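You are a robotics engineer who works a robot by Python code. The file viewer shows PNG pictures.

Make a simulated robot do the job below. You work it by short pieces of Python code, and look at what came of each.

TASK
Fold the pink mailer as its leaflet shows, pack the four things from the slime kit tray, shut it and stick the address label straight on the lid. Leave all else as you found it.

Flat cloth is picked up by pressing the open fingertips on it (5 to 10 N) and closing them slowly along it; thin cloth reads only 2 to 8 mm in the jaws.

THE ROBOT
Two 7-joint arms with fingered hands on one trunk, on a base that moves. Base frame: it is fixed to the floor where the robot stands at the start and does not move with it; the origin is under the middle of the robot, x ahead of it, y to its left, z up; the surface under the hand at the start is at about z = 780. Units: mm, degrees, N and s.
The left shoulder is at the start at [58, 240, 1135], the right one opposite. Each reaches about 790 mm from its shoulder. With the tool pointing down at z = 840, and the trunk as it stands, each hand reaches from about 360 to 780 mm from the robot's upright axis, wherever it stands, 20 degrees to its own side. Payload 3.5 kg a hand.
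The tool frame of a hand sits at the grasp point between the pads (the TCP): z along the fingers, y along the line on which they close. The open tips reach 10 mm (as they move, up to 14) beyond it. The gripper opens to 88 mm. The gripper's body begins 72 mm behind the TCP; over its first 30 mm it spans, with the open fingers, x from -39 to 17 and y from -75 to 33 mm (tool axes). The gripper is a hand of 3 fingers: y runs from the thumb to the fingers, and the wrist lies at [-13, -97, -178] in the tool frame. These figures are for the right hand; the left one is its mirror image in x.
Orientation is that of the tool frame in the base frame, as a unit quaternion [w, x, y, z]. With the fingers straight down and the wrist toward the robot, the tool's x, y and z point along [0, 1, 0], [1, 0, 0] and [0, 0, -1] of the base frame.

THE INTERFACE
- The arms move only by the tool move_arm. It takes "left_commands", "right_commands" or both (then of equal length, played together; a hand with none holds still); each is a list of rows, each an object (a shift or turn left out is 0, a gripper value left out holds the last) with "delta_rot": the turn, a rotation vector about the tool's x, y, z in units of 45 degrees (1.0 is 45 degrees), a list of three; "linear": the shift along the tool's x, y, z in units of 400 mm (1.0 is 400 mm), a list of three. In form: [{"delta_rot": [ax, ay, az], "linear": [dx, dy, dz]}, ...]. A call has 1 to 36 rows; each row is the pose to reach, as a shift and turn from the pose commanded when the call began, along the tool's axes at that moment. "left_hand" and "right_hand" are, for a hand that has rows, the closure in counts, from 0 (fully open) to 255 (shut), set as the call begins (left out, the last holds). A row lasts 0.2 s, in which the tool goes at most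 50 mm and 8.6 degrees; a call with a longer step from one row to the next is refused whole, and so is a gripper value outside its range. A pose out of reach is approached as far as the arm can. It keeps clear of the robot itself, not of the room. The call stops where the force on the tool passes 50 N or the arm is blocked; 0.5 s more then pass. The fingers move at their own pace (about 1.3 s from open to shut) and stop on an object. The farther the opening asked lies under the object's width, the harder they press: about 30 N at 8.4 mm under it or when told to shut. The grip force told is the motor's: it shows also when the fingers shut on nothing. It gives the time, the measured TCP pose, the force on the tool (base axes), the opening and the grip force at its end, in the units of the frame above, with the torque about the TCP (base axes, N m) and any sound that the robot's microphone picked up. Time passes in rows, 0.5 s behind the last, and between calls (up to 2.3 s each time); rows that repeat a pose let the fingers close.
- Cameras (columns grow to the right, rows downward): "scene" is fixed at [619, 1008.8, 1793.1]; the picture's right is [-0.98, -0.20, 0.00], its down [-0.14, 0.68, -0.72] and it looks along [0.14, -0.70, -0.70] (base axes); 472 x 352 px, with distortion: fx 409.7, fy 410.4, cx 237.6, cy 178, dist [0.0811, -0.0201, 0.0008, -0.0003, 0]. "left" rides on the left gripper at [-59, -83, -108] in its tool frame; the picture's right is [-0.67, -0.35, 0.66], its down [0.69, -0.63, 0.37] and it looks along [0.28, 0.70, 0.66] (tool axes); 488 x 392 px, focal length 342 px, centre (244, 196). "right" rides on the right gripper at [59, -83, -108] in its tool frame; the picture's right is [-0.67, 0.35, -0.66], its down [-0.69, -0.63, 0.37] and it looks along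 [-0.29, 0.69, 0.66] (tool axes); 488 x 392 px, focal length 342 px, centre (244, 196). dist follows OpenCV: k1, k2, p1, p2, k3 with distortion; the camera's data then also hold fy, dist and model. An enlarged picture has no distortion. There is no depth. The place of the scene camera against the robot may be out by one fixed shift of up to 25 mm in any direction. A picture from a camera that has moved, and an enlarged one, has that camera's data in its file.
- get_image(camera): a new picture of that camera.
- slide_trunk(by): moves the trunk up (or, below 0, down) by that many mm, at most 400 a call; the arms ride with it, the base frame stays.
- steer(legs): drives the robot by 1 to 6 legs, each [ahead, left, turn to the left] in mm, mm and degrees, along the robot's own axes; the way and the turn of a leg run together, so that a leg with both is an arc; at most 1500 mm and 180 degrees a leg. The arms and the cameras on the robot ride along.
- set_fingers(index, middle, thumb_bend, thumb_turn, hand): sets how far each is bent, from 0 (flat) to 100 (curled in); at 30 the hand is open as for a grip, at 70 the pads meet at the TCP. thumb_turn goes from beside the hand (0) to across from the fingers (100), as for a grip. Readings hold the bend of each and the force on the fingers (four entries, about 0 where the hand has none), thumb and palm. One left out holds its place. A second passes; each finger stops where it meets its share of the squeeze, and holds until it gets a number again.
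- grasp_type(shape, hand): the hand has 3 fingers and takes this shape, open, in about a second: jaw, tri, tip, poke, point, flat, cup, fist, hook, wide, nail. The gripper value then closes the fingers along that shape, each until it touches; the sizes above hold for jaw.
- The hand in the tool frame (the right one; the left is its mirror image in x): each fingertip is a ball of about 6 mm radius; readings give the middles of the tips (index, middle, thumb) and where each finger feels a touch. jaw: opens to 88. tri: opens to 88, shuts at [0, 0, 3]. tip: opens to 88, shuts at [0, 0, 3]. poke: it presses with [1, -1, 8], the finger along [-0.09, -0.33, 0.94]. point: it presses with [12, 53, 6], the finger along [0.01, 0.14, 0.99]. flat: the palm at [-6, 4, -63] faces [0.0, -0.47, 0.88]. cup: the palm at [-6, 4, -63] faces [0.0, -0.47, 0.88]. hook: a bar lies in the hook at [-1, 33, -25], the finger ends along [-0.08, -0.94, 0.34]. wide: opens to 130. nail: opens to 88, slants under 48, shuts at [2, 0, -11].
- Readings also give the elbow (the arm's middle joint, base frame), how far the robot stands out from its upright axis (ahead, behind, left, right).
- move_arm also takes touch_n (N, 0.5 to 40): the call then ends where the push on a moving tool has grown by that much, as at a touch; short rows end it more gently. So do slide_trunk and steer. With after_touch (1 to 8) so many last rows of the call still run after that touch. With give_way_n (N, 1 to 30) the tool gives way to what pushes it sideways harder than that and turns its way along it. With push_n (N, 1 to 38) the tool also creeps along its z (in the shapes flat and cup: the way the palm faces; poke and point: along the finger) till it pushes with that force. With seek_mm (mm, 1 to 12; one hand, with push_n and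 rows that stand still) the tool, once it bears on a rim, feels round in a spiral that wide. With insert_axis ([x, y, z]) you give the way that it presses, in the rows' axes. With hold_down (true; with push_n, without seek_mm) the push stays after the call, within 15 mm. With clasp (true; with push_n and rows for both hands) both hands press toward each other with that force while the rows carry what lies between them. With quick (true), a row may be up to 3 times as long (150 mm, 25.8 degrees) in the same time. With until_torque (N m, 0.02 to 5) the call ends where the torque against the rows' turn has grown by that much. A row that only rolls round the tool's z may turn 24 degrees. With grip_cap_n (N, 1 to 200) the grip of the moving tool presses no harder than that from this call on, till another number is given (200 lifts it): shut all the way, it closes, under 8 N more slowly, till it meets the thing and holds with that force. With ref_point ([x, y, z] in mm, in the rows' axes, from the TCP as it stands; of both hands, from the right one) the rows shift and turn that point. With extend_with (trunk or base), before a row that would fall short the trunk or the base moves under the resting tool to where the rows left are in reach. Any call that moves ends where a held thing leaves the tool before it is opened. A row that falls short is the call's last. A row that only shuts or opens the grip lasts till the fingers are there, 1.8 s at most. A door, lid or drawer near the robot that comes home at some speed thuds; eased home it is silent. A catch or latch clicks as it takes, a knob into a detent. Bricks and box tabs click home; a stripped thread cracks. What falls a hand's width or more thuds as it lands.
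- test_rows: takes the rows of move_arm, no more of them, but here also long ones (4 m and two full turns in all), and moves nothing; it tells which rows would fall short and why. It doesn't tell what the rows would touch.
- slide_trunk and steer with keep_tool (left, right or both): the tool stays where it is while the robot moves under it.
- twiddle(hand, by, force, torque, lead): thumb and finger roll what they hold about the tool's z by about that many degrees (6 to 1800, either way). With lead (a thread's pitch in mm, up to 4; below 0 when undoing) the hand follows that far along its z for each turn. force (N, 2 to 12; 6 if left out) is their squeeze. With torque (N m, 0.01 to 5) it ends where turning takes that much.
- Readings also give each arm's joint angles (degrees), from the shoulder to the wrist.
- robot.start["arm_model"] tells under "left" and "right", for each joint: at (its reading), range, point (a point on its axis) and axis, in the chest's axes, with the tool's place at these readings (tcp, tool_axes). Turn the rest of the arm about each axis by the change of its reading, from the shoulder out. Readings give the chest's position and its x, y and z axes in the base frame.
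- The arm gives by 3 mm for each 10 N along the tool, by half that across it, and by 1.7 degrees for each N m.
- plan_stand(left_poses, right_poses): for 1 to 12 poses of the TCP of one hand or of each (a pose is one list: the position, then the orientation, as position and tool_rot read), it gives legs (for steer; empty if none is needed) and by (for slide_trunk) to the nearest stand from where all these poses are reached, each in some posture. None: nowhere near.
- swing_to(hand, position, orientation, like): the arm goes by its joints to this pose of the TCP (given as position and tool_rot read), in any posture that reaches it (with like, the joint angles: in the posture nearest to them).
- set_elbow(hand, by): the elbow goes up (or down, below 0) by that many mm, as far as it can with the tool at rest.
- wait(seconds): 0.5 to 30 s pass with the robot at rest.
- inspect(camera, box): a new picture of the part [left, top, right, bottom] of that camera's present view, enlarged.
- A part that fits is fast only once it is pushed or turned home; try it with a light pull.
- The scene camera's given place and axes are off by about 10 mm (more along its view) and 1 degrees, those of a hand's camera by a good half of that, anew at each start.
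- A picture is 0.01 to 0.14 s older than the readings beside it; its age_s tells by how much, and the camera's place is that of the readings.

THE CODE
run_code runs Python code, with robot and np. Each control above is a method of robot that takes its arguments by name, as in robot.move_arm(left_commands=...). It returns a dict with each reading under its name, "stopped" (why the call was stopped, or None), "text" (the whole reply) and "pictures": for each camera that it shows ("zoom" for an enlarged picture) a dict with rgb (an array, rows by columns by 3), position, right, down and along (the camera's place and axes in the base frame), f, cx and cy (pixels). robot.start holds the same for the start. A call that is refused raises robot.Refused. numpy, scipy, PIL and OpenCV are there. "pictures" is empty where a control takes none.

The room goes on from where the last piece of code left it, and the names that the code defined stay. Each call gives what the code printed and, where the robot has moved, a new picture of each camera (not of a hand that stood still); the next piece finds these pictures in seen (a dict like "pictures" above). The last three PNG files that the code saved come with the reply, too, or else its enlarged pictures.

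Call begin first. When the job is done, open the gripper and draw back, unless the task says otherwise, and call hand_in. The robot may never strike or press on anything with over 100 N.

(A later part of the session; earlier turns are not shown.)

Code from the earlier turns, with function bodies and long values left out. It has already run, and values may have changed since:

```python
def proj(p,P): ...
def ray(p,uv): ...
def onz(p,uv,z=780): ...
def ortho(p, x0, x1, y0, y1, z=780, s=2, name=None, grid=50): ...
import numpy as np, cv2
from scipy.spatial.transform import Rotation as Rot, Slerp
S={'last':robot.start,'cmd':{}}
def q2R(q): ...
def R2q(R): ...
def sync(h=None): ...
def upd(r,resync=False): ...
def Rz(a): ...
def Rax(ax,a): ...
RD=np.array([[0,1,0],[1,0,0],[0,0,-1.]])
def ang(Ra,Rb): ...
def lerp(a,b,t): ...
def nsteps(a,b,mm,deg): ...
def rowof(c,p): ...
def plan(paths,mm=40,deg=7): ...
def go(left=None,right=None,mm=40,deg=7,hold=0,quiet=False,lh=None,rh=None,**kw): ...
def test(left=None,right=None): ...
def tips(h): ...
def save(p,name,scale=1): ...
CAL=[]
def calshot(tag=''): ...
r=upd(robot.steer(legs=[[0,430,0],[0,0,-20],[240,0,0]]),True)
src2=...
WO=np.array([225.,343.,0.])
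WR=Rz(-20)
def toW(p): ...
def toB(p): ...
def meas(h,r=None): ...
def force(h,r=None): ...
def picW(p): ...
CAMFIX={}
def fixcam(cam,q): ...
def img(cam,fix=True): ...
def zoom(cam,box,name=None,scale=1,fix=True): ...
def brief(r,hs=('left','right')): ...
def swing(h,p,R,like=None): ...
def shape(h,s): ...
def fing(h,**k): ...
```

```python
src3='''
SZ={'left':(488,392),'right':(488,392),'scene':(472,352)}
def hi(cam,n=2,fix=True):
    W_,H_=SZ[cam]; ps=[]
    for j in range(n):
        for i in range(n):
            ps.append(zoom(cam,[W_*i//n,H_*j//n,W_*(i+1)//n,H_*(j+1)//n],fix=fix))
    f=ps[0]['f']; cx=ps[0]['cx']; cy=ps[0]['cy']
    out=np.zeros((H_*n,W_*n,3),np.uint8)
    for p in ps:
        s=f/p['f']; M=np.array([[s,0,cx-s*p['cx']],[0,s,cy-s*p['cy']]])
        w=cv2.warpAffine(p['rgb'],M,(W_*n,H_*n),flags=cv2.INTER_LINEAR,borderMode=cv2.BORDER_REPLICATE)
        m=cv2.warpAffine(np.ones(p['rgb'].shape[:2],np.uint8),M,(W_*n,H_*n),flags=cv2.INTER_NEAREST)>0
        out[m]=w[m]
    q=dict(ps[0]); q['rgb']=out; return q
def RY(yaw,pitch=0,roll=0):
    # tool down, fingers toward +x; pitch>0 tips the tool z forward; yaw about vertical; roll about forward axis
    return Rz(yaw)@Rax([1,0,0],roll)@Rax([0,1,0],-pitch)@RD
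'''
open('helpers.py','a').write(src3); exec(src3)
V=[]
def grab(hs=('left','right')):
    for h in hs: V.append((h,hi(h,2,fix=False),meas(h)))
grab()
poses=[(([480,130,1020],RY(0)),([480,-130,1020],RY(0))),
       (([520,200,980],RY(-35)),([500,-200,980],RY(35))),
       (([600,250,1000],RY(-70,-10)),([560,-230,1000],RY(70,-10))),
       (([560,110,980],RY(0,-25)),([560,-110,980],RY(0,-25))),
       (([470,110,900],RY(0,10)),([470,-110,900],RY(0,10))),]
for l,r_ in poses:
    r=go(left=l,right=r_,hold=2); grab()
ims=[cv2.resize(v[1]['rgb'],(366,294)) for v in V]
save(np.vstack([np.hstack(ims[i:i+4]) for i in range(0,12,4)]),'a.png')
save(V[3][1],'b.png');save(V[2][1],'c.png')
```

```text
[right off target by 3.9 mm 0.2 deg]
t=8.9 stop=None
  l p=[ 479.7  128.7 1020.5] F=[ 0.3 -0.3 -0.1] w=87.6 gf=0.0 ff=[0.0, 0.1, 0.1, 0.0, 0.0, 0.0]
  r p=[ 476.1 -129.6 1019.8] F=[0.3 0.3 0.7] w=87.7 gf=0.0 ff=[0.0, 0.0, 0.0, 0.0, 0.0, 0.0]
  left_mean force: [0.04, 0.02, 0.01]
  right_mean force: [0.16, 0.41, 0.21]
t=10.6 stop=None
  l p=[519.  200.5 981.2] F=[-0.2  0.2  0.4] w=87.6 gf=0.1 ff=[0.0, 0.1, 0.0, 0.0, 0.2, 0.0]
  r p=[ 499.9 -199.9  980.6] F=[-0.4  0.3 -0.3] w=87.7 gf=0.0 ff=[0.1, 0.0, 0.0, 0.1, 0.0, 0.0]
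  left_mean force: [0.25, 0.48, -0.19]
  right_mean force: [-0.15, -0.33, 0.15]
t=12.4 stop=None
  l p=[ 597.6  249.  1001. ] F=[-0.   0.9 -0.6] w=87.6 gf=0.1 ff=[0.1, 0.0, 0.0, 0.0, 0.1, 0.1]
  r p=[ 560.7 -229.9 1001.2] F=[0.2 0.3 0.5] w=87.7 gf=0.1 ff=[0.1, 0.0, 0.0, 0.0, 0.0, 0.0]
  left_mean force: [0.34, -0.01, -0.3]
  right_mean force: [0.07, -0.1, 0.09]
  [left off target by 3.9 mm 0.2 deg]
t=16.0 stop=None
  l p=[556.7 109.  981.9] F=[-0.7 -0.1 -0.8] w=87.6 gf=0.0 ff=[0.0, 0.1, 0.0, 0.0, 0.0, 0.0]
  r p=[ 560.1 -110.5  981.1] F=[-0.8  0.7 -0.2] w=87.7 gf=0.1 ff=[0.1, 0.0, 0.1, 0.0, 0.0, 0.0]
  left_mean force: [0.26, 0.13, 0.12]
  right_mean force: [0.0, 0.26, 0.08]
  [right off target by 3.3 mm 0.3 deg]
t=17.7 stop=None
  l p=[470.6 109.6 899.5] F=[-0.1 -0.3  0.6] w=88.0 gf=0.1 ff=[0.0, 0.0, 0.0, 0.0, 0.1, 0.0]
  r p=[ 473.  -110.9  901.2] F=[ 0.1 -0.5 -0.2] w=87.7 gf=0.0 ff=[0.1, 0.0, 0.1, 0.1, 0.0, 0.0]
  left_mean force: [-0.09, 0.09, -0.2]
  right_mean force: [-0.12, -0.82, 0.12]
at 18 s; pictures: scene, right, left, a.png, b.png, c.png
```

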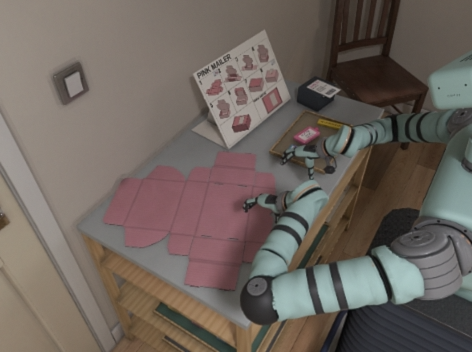

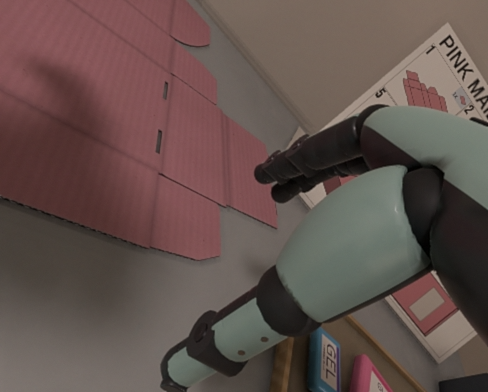

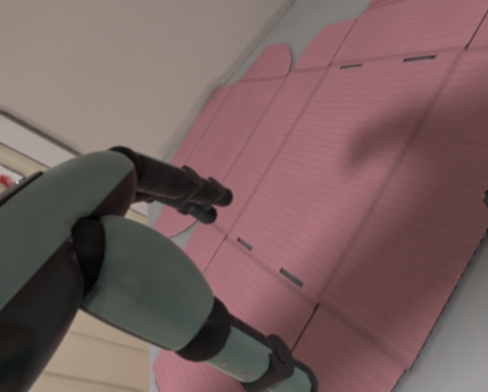

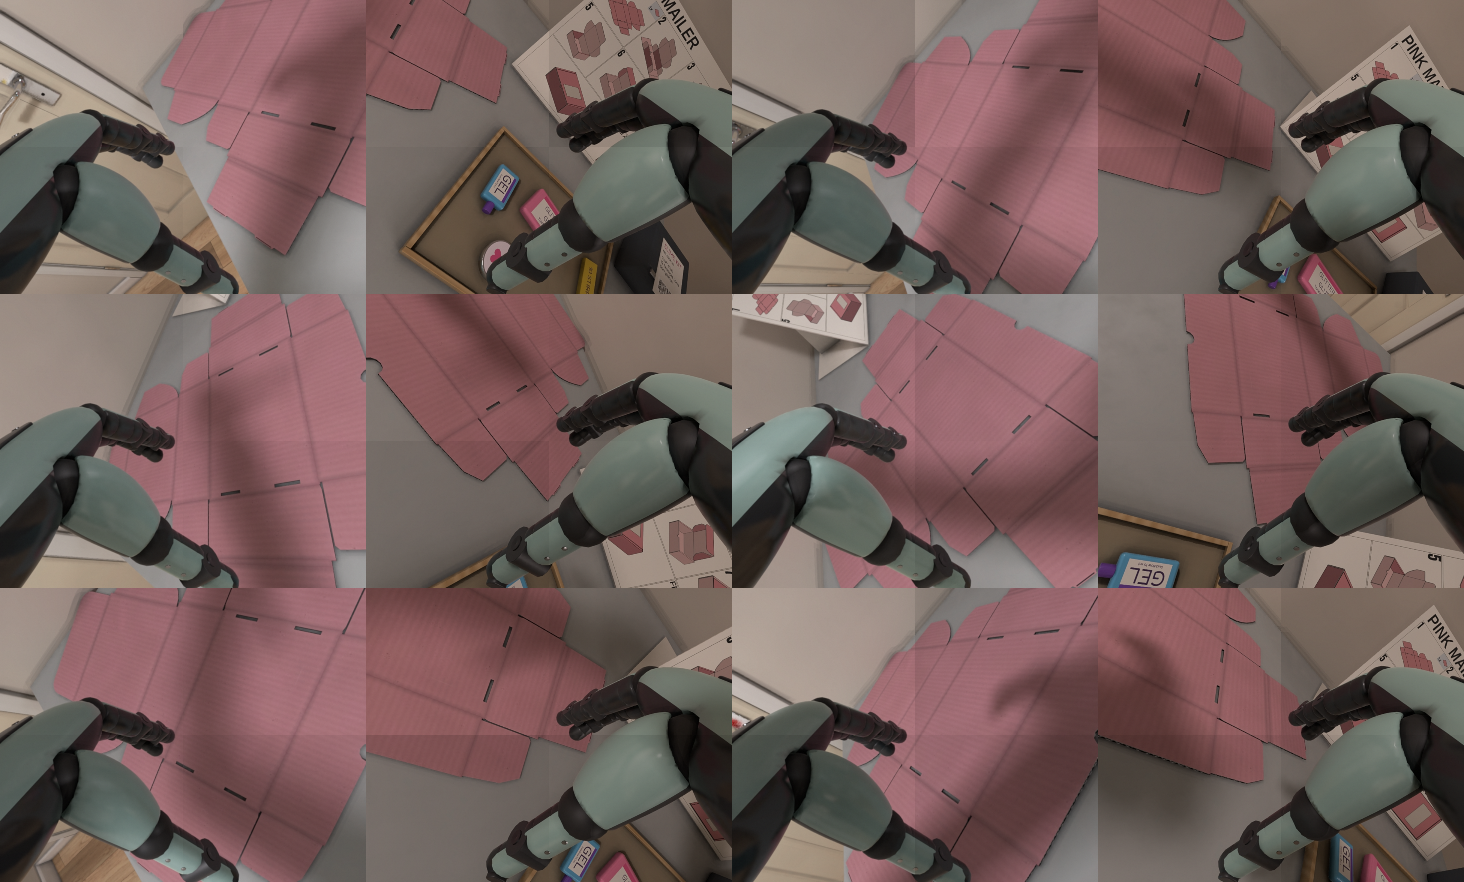

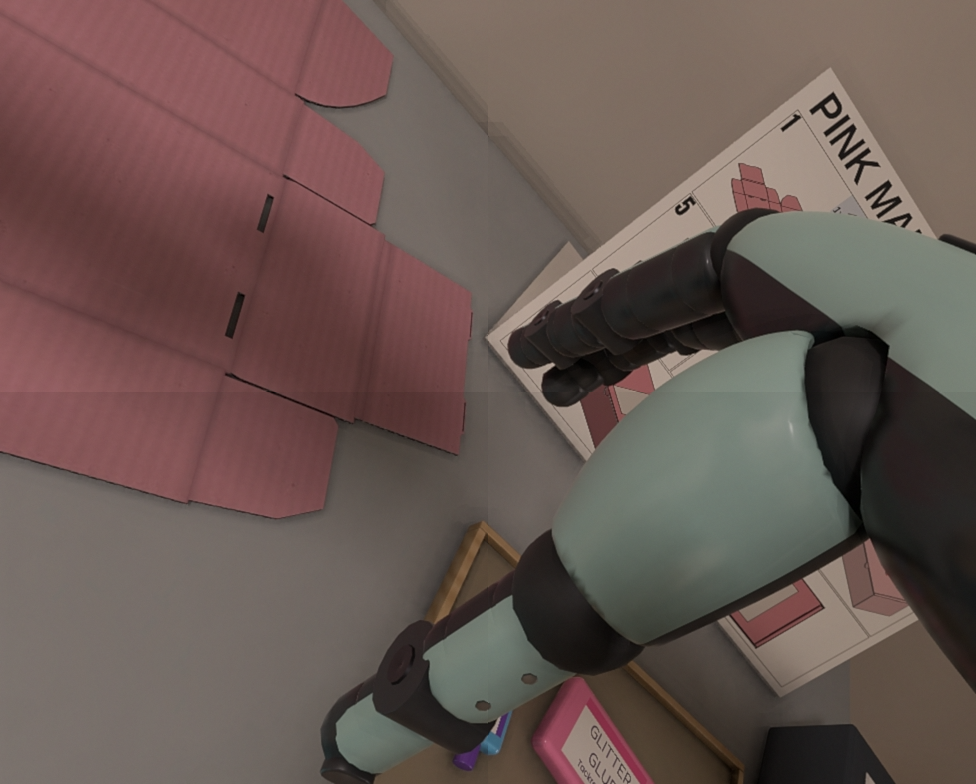

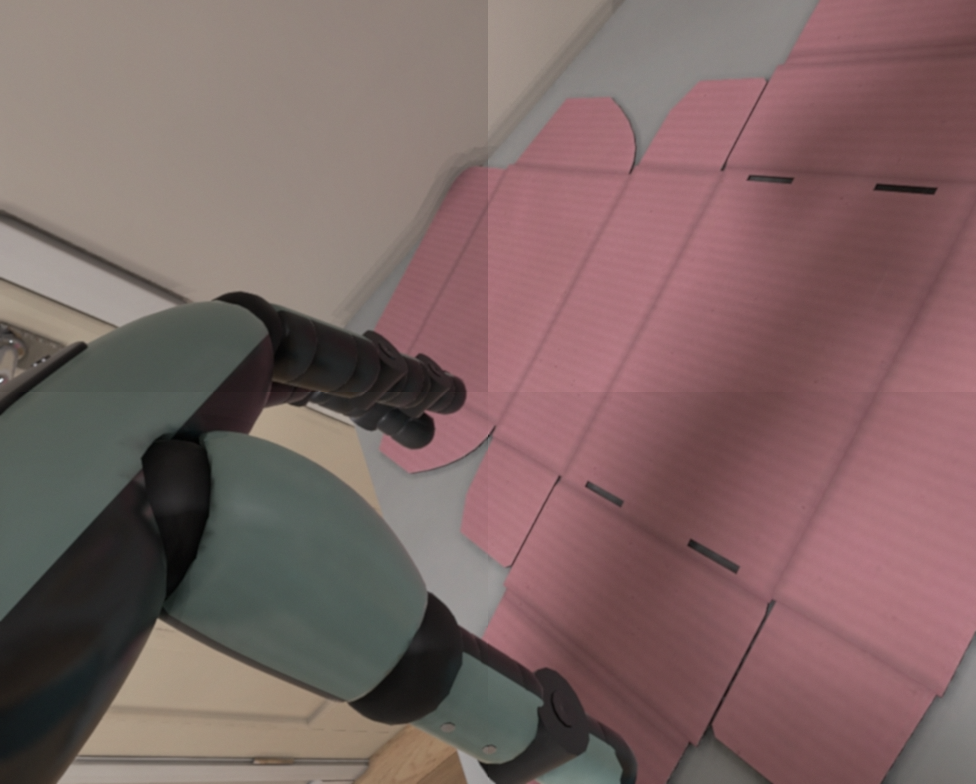

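```python
from scipy.spatial import cKDTree
from scipy.optimize import least_squares
from scipy import ndimage as ndi
def pinkness(rgb):
    a=cv2.GaussianBlur(rgb.astype(np.float32),(0,0),0.8); return (a[...,0]-a[...,1])/(a[...,0]+a[...,1]+10)
def bp(p,uv,z):
    d=np.array(p['along'])+((uv[:,0:1]+0.5-p['cx'])/p['f'])*np.array(p['right'])+((uv[:,1:2]+0.5-p['cy'])/p['f'])*np.array(p['down'])
    return p['position']+d*((z-p['position'][2])/d[:,2:3])
scv=zoom('scene',[95,145,285,295],fix=False)
sc0=picW(robot.start['pictures']['scene'])
# hand masks from variance over views
HM={}
for h in('left','right'):
    st=np.stack([pinkness(v[1]['rgb']) for v in V if v[0]==h]); 
    g=np.stack([v[1]['rgb'].astype(float) for v in V if v[0]==h])
    green=(np.median(g[...,1]-g[...,0],0)>3)|(np.max(g.mean(-1),0)<75)
    green=ndi.binary_opening(green,iterations=3)
    HM[h]=ndi.binary_dilation(ndi.binary_closing(green,iterations=10),iterations=22)
def contour(p,mask=None,thr=0.11):
    k=pinkness(p['rgb']); m=k>thr
    lab,n=ndi.label(m); sz=ndi.sum(m,lab,range(1,n+1)); 
    keep=np.zeros_like(m)
    for i in np.where(sz>1500)[0]: keep|=lab==i+1
    R=cv2.GaussianBlur(p['rgb'][...,0].astype(np.float32),(0,0),0.8)
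    loc=cv2.blur(R*keep,(21,21))/(cv2.blur(keep.astype(np.float32),(21,21))+1e-3)
    keep&=R>0.8*loc
    up=cv2.resize(cv2.GaussianBlur(keep.astype(np.float32),(0,0),0.8),None,fx=3,fy=3,interpolation=cv2.INTER_LINEAR)>0.5
    cs,_=cv2.findContours(up.astype(np.uint8),cv2.RETR_LIST,cv2.CHAIN_APPROX_NONE)
    P=[];T=[]
    for c in cs:
        c=(c[:,0,:]+0.5)/3-0.5
        if len(c)<100: continue
        t=np.roll(c,-9,0)-np.roll(c,9,0); P.append(c[::6]);T.append(t[::6]/(np.linalg.norm(t[::6],axis=1,keepdims=True)+1e-9))
    P=np.vstack(P);T=np.vstack(T);H_,W_=k.shape
    ok=(P[:,0]>5)&(P[:,1]>5)&(P[:,0]<W_-6)&(P[:,1]<H_-6)
    if mask is not None: ok&=~mask[np.clip(P[:,1].astype(int),0,H_-1),np.clip(P[:,0].astype(int),0,W_-1)]
    P=P[ok];T=T[ok]
    X=bp(p,P,783); ok=(X[:,1]>-265)&(X[:,0]>400)&(X[:,0]<1020)&~((X[:,0]>760)&(X[:,1]<-240))
    return P[ok],T[ok]
D=[(h,p)+contour(p,HM[h]) for h,p,_ in V]
def app(p,x):
    q=dict(p); M=np.stack([q['right'],q['down'],q['along']],1)
    q['position']=q['position']+M@x[3:6]; M=M@Rot.from_rotvec(x[:3]*0.001).as_matrix()
    q['right'],q['down'],q['along']=M[:,0],M[:,1],M[:,2]; return q
def clouds(x):
    out=[]
    for h,p,P,T in D:
        q=app(p,x[0:6] if h=='left' else x[6:12]); a=bp(q,P,x[12]); b=bp(q,P+T,x[12]); t=(b-a)[:,:2]
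        t/=np.linalg.norm(t,axis=1,keepdims=True)+1e-9; out.append((a[:,:2],np.stack([-t[:,1],t[:,0]],1),np.linalg.norm(a-q['position'],axis=1)))
    return out
x=np.zeros(13);x[12]=783
def draw(x,name):
    im=np.full((1300,1300,3),255,np.uint8)
    for (h,*_),(a,n,d) in zip(D,clouds(x)):
        for q in a: cv2.circle(im,(int((350-q[1])*2),int((1030-q[0])*2)),1,(255,0,0) if h=='left' else (0,0,255),-1)
    save(im,name,0.8)
draw(x,'a.png')
for it,thr in enumerate([14,12,10,8,6,5,4,3,2.5,2,2,2]):
    C=clouds(x); pairs=[]
    for i in range(len(C)):
        tr=cKDTree(np.hstack([C[i][0],C[i][1]*thr]))
        for j in range(i+1,len(C)):
            d,k=tr.query(np.hstack([C[j][0],C[j][1]*thr])); ok=np.where(d<thr)[0]
            if len(ok)>10: pairs.append((i,j,k[ok],ok))
    def res(x):
        C=clouds(x); r=[((C[i][0][a]-C[j][0][b])*C[i][1][a]).sum(1)*350/np.maximum(C[i][2][a],C[j][2][b]) for i,j,a,b in pairs]
        return np.concatenate(r+[x[:12]/np.array([10,10,10,5,5,5]*2)*2])
    s=least_squares(res,x,loss='soft_l1',f_scale=0.5); x=s.x
print(x,np.median(np.abs(s.fun)),len(s.fun))
draw(x,'b.png')
```

```text
[  0.6   3.2   4.7   1.3  -6.   -9.2  -4.8  -5.7   2.2   0.6   5.    3.2 781.4] 0.43482945157608743 29625
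at 18 s; pictures: a.png, b.png
```

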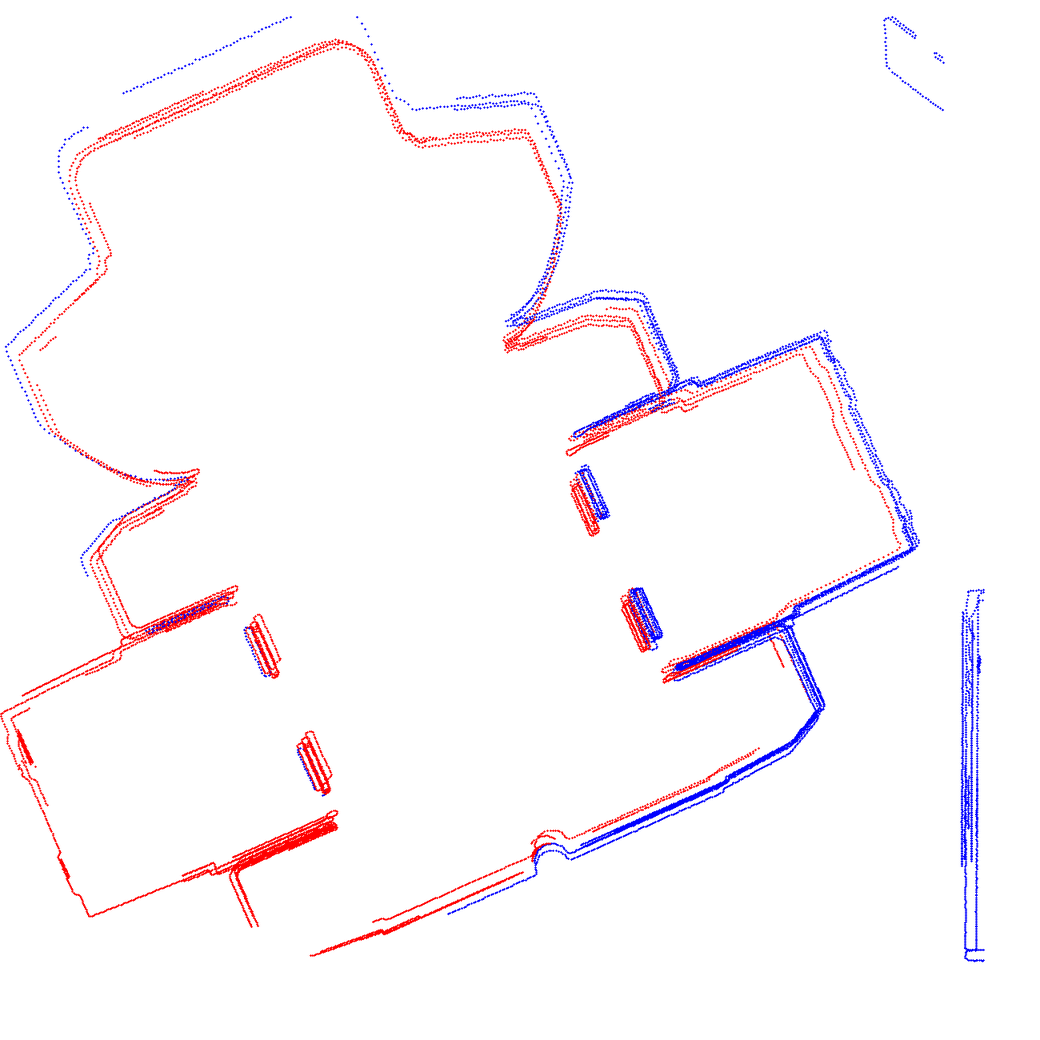

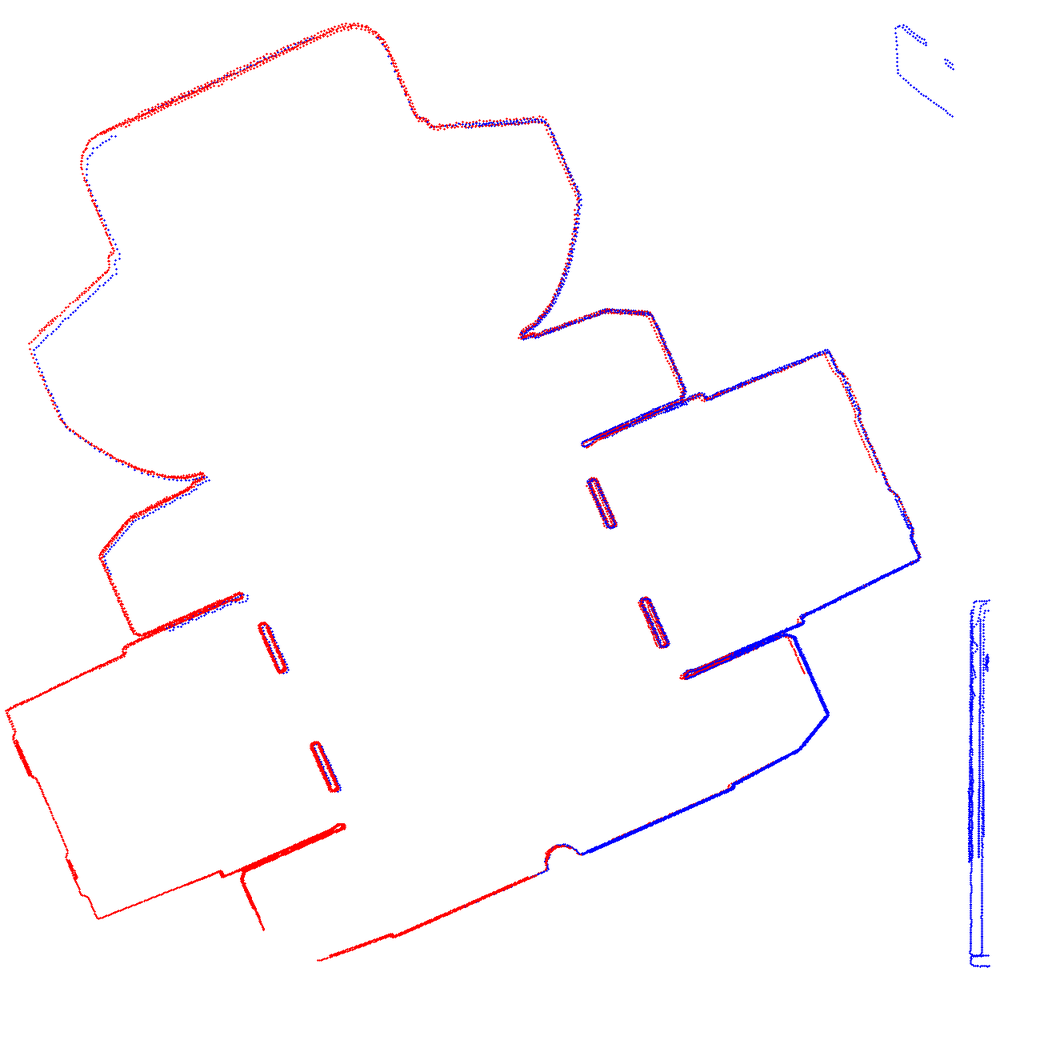

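```python
XC=x.copy()
CAMFIX['left']=(x[0:3]*0.001,x[3:6]);CAMFIX['right']=(x[6:9]*0.001,x[9:12])
def mark(p,P,col=(0,255,0),r=None):
    im=p['rgb'].copy()
    for q,uv in zip(np.atleast_2d(P),proj(p,P)):
        rr=3 if r is None else int(r*p['f']/((q-p['position'])@p['along']))
        cv2.circle(im,(int(uv[0]),int(uv[1])),rr,col,1)
    return im
a=[]
for h in('left','right'):
    p=hi(h,2); a.append(mark(p,tips(h),r=6))
save(np.hstack(a),'a.png',0.8)
# blank frame from slots
C=clouds(x); allp=np.vstack([c[0] for c in C])
def near(c,r): 
    q=allp[np.linalg.norm(allp-c,axis=1)<r]; return q
def px2w(u,v): return np.array([1030-v/1.6,350-u/1.6])
sl=[]
for uv in [(273,648),(325,767),(602,503),(654,623)]:
    q=near(px2w(*uv),19); c=q.mean(0); u_,s_,vt=np.linalg.svd(q-c,full_matrices=False); e=(q-c)@vt.T
    lo,hi_=np.percentile(e,2,0),np.percentile(e,98,0); c=c+((lo+hi_)/2)@vt; sl.append(c); print(c,hi_-lo)
sl=np.array(sl); bc=sl.mean(0); d=(sl[0]+sl[1]-sl[2]-sl[3])/2; byaw=np.degrees(np.arctan2(d[1],d[0]))-90
print(bc,byaw,np.linalg.norm(d),np.linalg.norm(sl[0]-sl[1]))
def orthoF(p,c,yaw,x0,x1,y0,y1,z,s=2,grid=20,name=None,lab=True):
    xs=np.arange(x1,x0,-1/s);ys=np.arange(y1,y0,-1/s);X,Y=np.meshgrid(xs,ys,indexing='ij')
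    P=np.stack([X.ravel(),Y.ravel(),np.zeros(X.size)],1)@Rz(yaw).T+np.array([c[0],c[1],z])
    uv=(proj(p,P)-0.5).reshape(X.shape+(2,)).astype(np.float32)
    uv[(((P-p['position'])@p['along'])<0).reshape(X.shape)]=-99
    im=cv2.remap(np.ascontiguousarray(p['rgb']),uv[...,0],uv[...,1],cv2.INTER_CUBIC)
    if grid: gridon(im,x0,x1,y0,y1,s,grid)
    if name: save(im,name)
    return im
def gridon(im,x0,x1,y0,y1,s,grid):
    for x in range(int(np.ceil(x0/grid))*grid,int(x1),grid):
        r=int((x1-x)*s);cv2.putText(im,str(x),(2,r+4),0,0.35,(255,255,0),1)
        for y in range(int(np.ceil(y0/grid))*grid,int(y1),grid):
            cv2.drawMarker(im,(int((y1-y)*s),r),(0,255,255),cv2.MARKER_CROSS,3,1)
    for y in range(int(np.ceil(y0/grid))*grid,int(y1),grid):
        cv2.putText(im,str(y),(int((y1-y)*s)-12,12),0,0.35,(255,255,0),1)
st=[]
for h,p,_ in V:
    q=fixcam(h,dict(p)); q['rgb']=p['rgb'].copy(); q['rgb'][HM[h]]=0
    if h=='left': st.append(orthoF(q,bc,byaw,-180,400,-310,310,x[12],s=2,grid=0).astype(np.float32))
st=np.stack(st); st[st.sum(-1)<60]=np.nan
im=np.nan_to_num(np.nanmedian(st,0)).astype(np.uint8); im=np.ascontiguousarray(im)
for q in (allp-bc)@Rz(byaw)[:2,:2]: cv2.circle(im,(int((310-q[1])*2),int((400-q[0])*2)),0,(0,0,0),-1)
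gridon(im,-180,400,-310,310,2,20); save(im,'b.png')
```

```text
[625.3 179.4] [32.5  6.7]
[550.8 146.9] [32.2  6.7]
[715.2 -26.1] [32.5  6.6]
[640.8 -58.7] [32.7  7. ]
[633.   60.4] 23.64844416241351 224.37812098823818 81.25581356955892
code11:46: RuntimeWarning: All-NaN slice encountered
  im=np.nan_to_num(np.nanmedian(st,0)).astype(np.uint8); im=np.ascontiguousarray(im)
at 18 s; pictures: a.png, b.png
```

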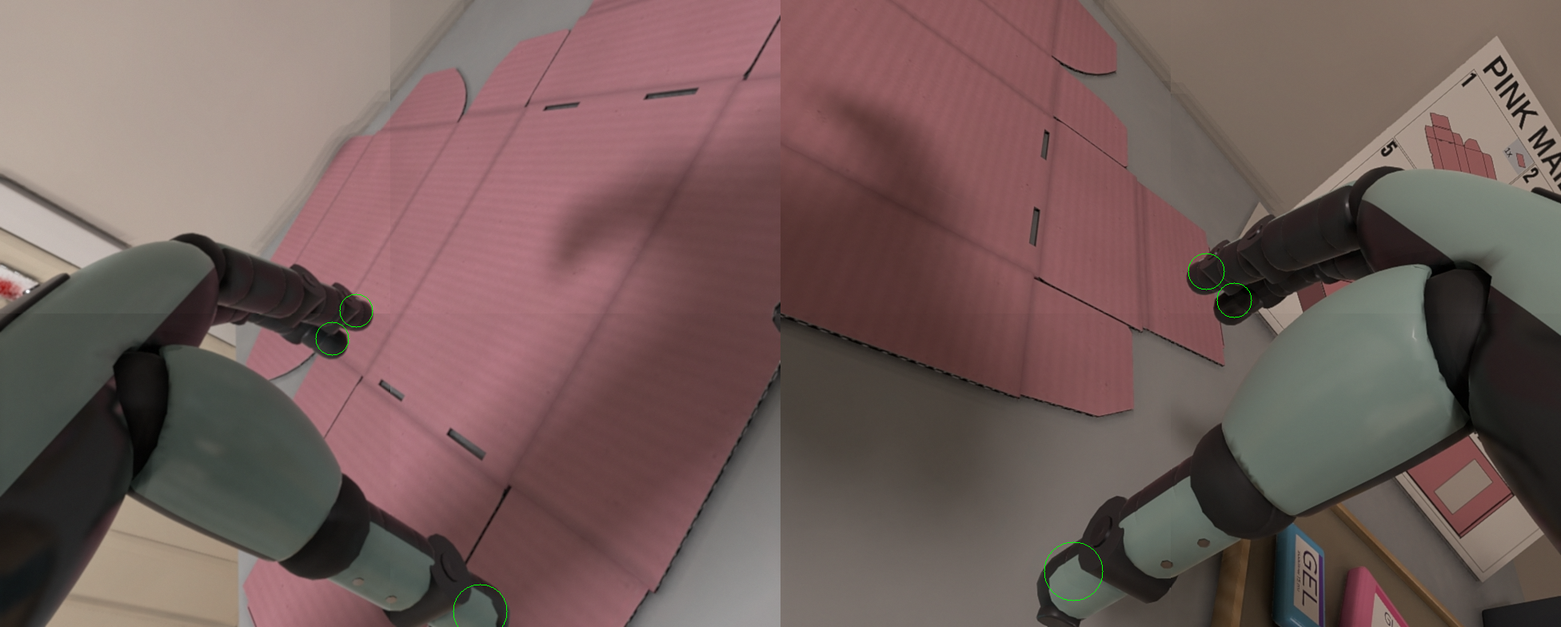

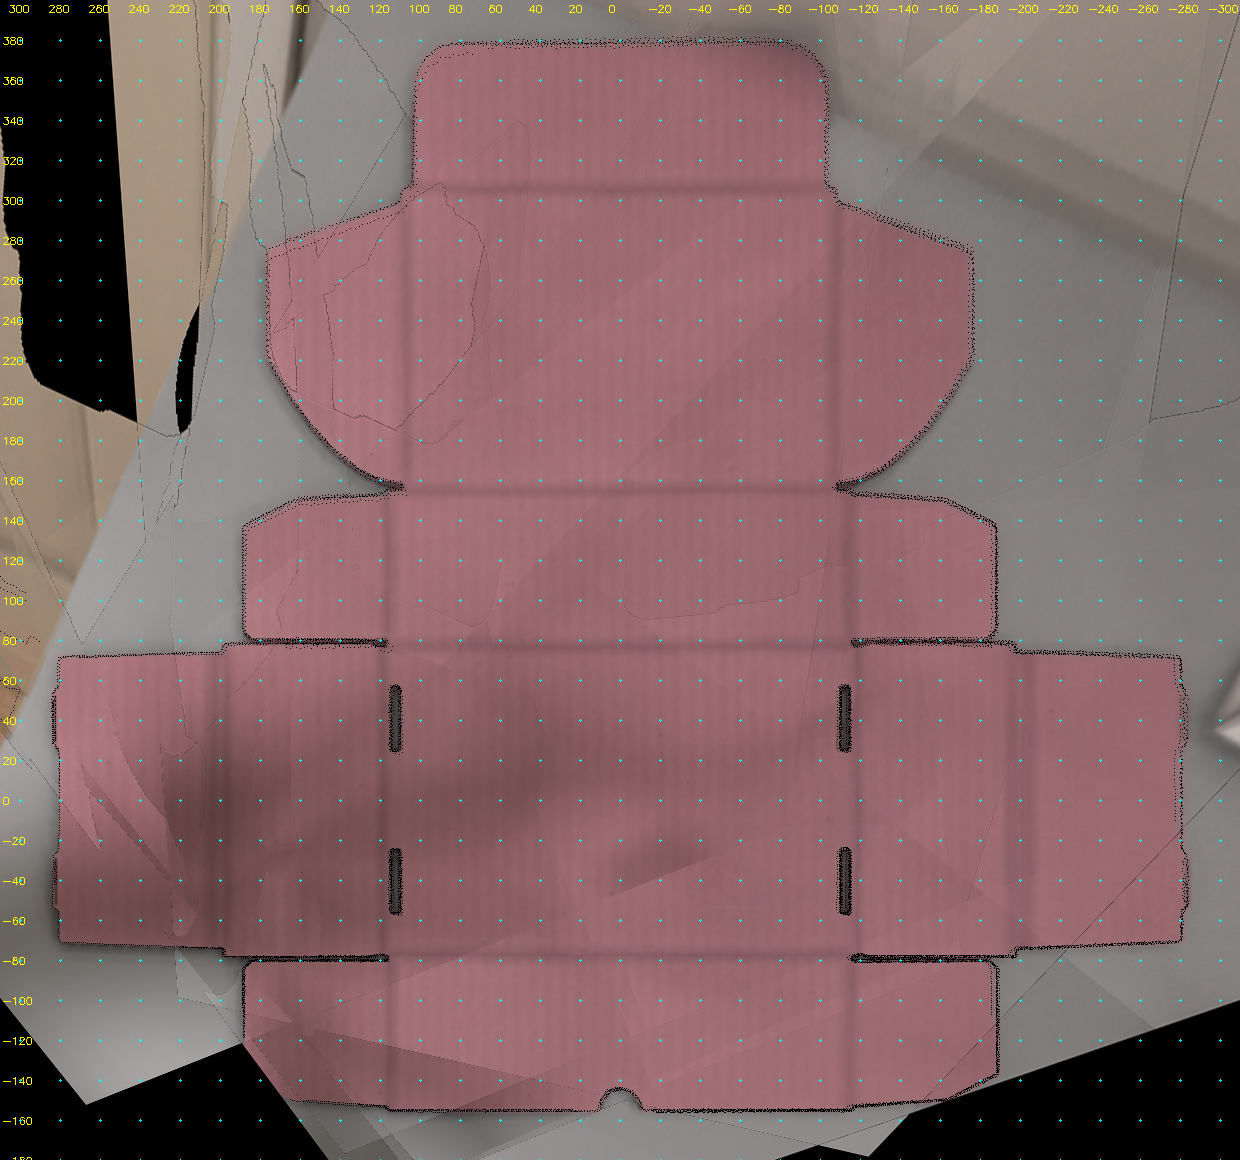

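```python
r=go(left=([450,230,1000],RY(-40,20)),right=([560,-40,960],RY(0)),hold=2)
shots=[]
for s_ in ['jaw','nail','poke','point','flat','hook']:
    r=shape('right',s_); print(s_,r['right_bend'],r['right_fingertips'],r['right_gripper_width'])
    p=img('left'); uv=proj(p,meas('right')[0]+[-20,0,50])[0]
    shots.append(p['rgb'])
print(uv)
save(np.vstack([np.hstack(shots[:3]),np.hstack(shots[3:])]),'a.png')
```

```text
t=20.0 stop=None
  l p=[450.  231.9 998.9] F=[0.1 0.4 0.1] w=88.0 gf=0.1 ff=[0.0, 0.1, 0.1, 0.1, 0.0, 0.0]
  r p=[558.8 -40.7 959.1] F=[ 0.3  0.5 -0.2] w=87.7 gf=0.0 ff=[0.1, 0.1, 0.0, 0.0, 0.0, 0.0]
  left_mean force: [-0.22, -0.01, 0.18]
  right_mean force: [0.21, -0.1, -0.26]
jaw [30.0, 30.0, 30.0, 97.0] [[5.1, 49.1, 2.1], [-9.2, 50.3, 2.8], [0.1, -49.7, 1.3]] 87.7
nail [30.0, 92.0, 33.0, 97.0] [[1.2, 48.8, 2.0], [-7.3, -2.8, -38.1], [0.1, -49.7, 1.3]] 87.5
poke [70.0, 91.0, 100.0, 94.0] [[0.9, 3.2, 2.5], [-7.8, -2.8, -37.6], [9.0, 2.7, -31.6]] 0.2
point [28.0, 96.0, 98.0, 61.0] [[11.1, 50.9, 2.7], [-8.3, -7.0, -42.6], [15.1, 28.3, -22.0]] 0.2
flat [4.0, 3.0, 33.0, 11.0] [[8.4, 75.0, -15.2], [-8.8, 85.4, -11.9], [34.7, 46.2, -40.1]] 0.2
hook [57.0, 48.0, 73.0, 11.0] [[6.7, 29.1, -12.7], [-9.0, 34.0, -6.3], [41.2, 41.7, -35.8]] 39.9
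[317.   -7.7]
at 27 s; pictures: scene, right, left, a.png
```

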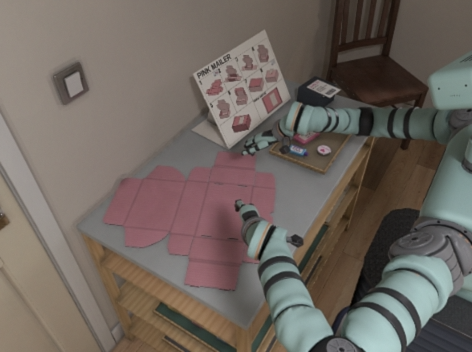

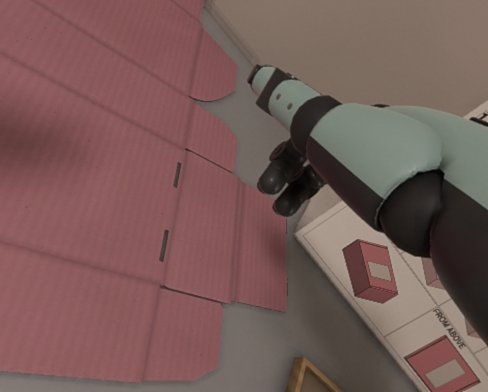

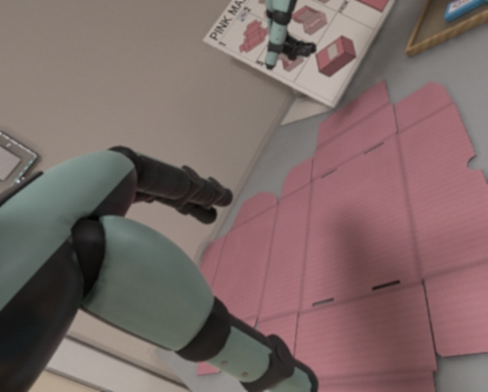

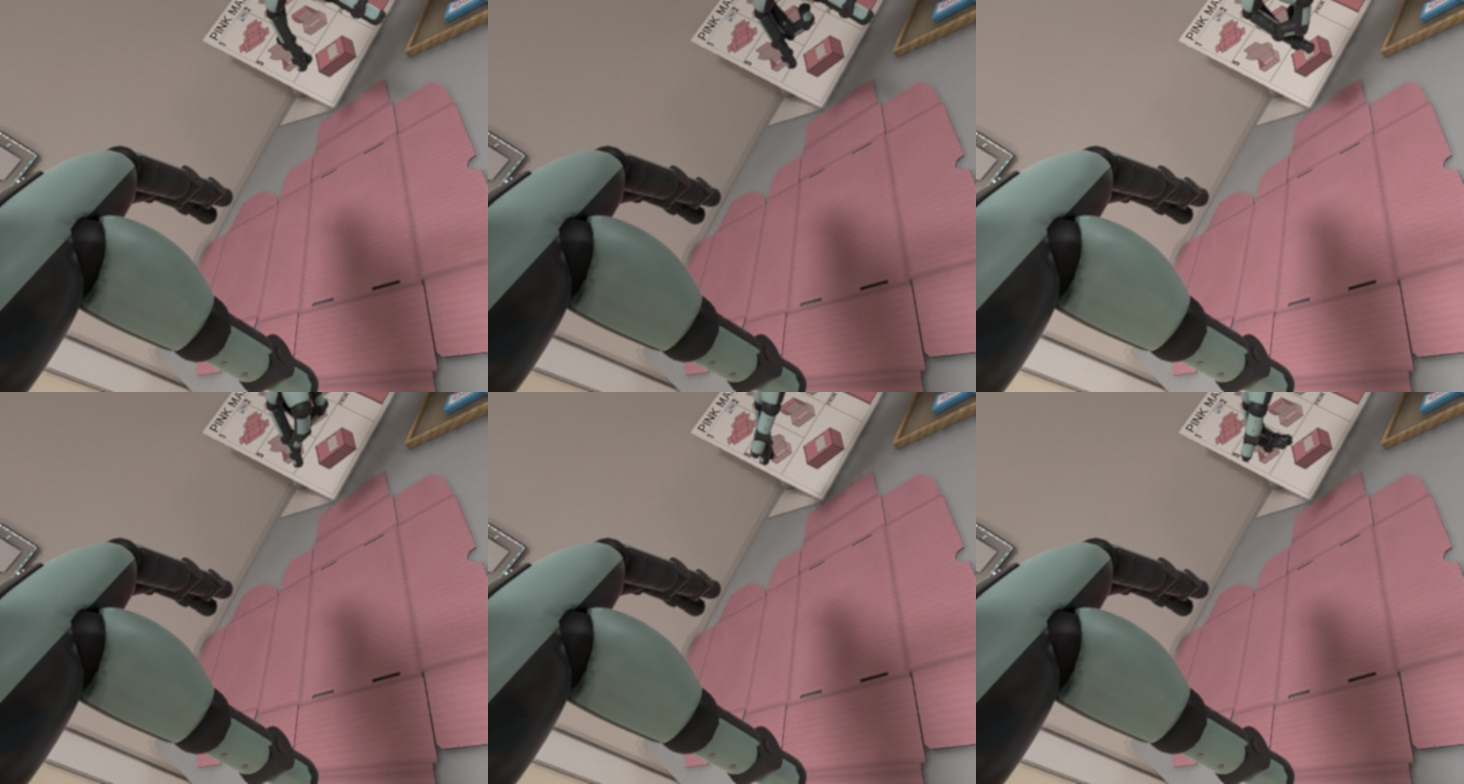

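```python
r=go(left=([480,260,940],RY(-55,45)),right=([560,-40,900],RY(0)),hold=2)
def planeview(p,o,ex,ey,a0,a1,b0,b1,s=3,grid=20):
    # columns along ex, rows along ey
    A,B=np.meshgrid(np.arange(a0,a1,1/s),np.arange(b0,b1,1/s))
    P=np.array(o)+A.reshape(-1,1)*np.array(ex)+B.reshape(-1,1)*np.array(ey)
    uv=(proj(p,P)-0.5).reshape(A.shape+(2,)).astype(np.float32)
    im=cv2.remap(np.ascontiguousarray(p['rgb']),uv[...,0],uv[...,1],cv2.INTER_CUBIC)
    if grid:
        for a in range(int(np.ceil(a0/grid))*grid,int(a1),grid):
            cv2.putText(im,str(a),(int((a-a0)*s)-10,12),0,0.35,(255,255,0),1)
            for b in range(int(np.ceil(b0/grid))*grid,int(b1),grid):
                cv2.drawMarker(im,(int((a-a0)*s),int((b-b0)*s)),(0,255,255),cv2.MARKER_CROSS,4,1)
        for b in range(int(np.ceil(b0/grid))*grid,int(b1),grid): cv2.putText(im,str(b),(2,int((b-b0)*s)+4),0,0.35,(255,255,0),1)
    return im
def zoomat(cam,P,pad=10,name=None,scale=1,mn=40):
    p=img(cam); uv=proj(p,P); lo=uv.min(0)-pad; hi_=uv.max(0)+pad; c=(lo+hi_)/2; hw=np.maximum((hi_-lo)/2,mn/2)
    W_,H_=SZ[cam]; box=[max(0,c[0]-hw[0]),max(0,c[1]-hw[1]),min(W_,c[0]+hw[0]),min(H_,c[1]+hw[1])]
    return zoom(cam,box,name,scale)
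def bright(im,g=0.6): return (255*(im/255.)**g).astype(np.uint8)
def prof():
    o,R=meas('right'); p=zoomat('left',o+np.array([[0,-110,-160],[0,100,-160],[0,100,20],[0,-110,20]])@R.T,0)
    im=bright(planeview(p,o,R[:,1],R[:,2],-110,100,-160,20,s=2.5))
    for t in S['last']['right_fingertips']: cv2.circle(im,(int((t[1]+110)*2.5),int((t[2]+160)*2.5)),15,(255,0,0),1)
    return im
shots=[]
for s_ in ['flat','point','poke','jaw','nail']:
    r=shape('right',s_); shots.append(prof())
r=go(right=S['cmd']['right'],rh=200,hold=5); print(r['right_fingertips'],r['right_bend']); shots.append(prof())
save(np.vstack([np.hstack(shots[:3]),np.hstack(shots[3:])]),'a.png')
o,R=meas('right'); save(bright(zoomat('left',o+np.array([[0,-40,-40],[0,40,-40],[0,40,15],[0,-40,15]])@R.T,0)['rgb']),'b.png',2)
```

```text
[left off target by 3.8 mm 0.2 deg]
  [right off target by 3.4 mm 0.4 deg]
t=29.5 stop=None
  l p=[483.7 259.8 940.7] F=[0.2 0.2 0.4] w=88.0 gf=0.1 ff=[0.0, 0.1, 0.0, 0.0, 0.0, 0.0]
  r p=[558.1 -38.9 897.5] F=[-0.7 -0.4  0.3] w=40.0 gf=0.0 ff=[0.0, 0.1, 0.0, 0.0, 0.0, 0.0]
  left_mean force: [0.18, -0.05, -0.08]
  right_mean force: [0.21, -0.03, 0.34]
t=37.9 stop=None
  r p=[558.3 -38.9 897.6] F=[-0.7  0.1 -0.1] w=20.3 gf=0.0 ff=[0.0, 0.0, 0.1, 0.0, 0.0, 0.0]
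  left_mean force: [0.13, 0.04, 0.06]
  right_mean force: [0.13, 0.05, -0.07]
[[2.8, 16.2, -10.7], [-7.7, -3.0, -40.4], [1.7, -16.1, -12.6]] [71.0, 93.0, 50.0, 100.0]
at 38 s; pictures: scene, right, left, a.png, b.png
```

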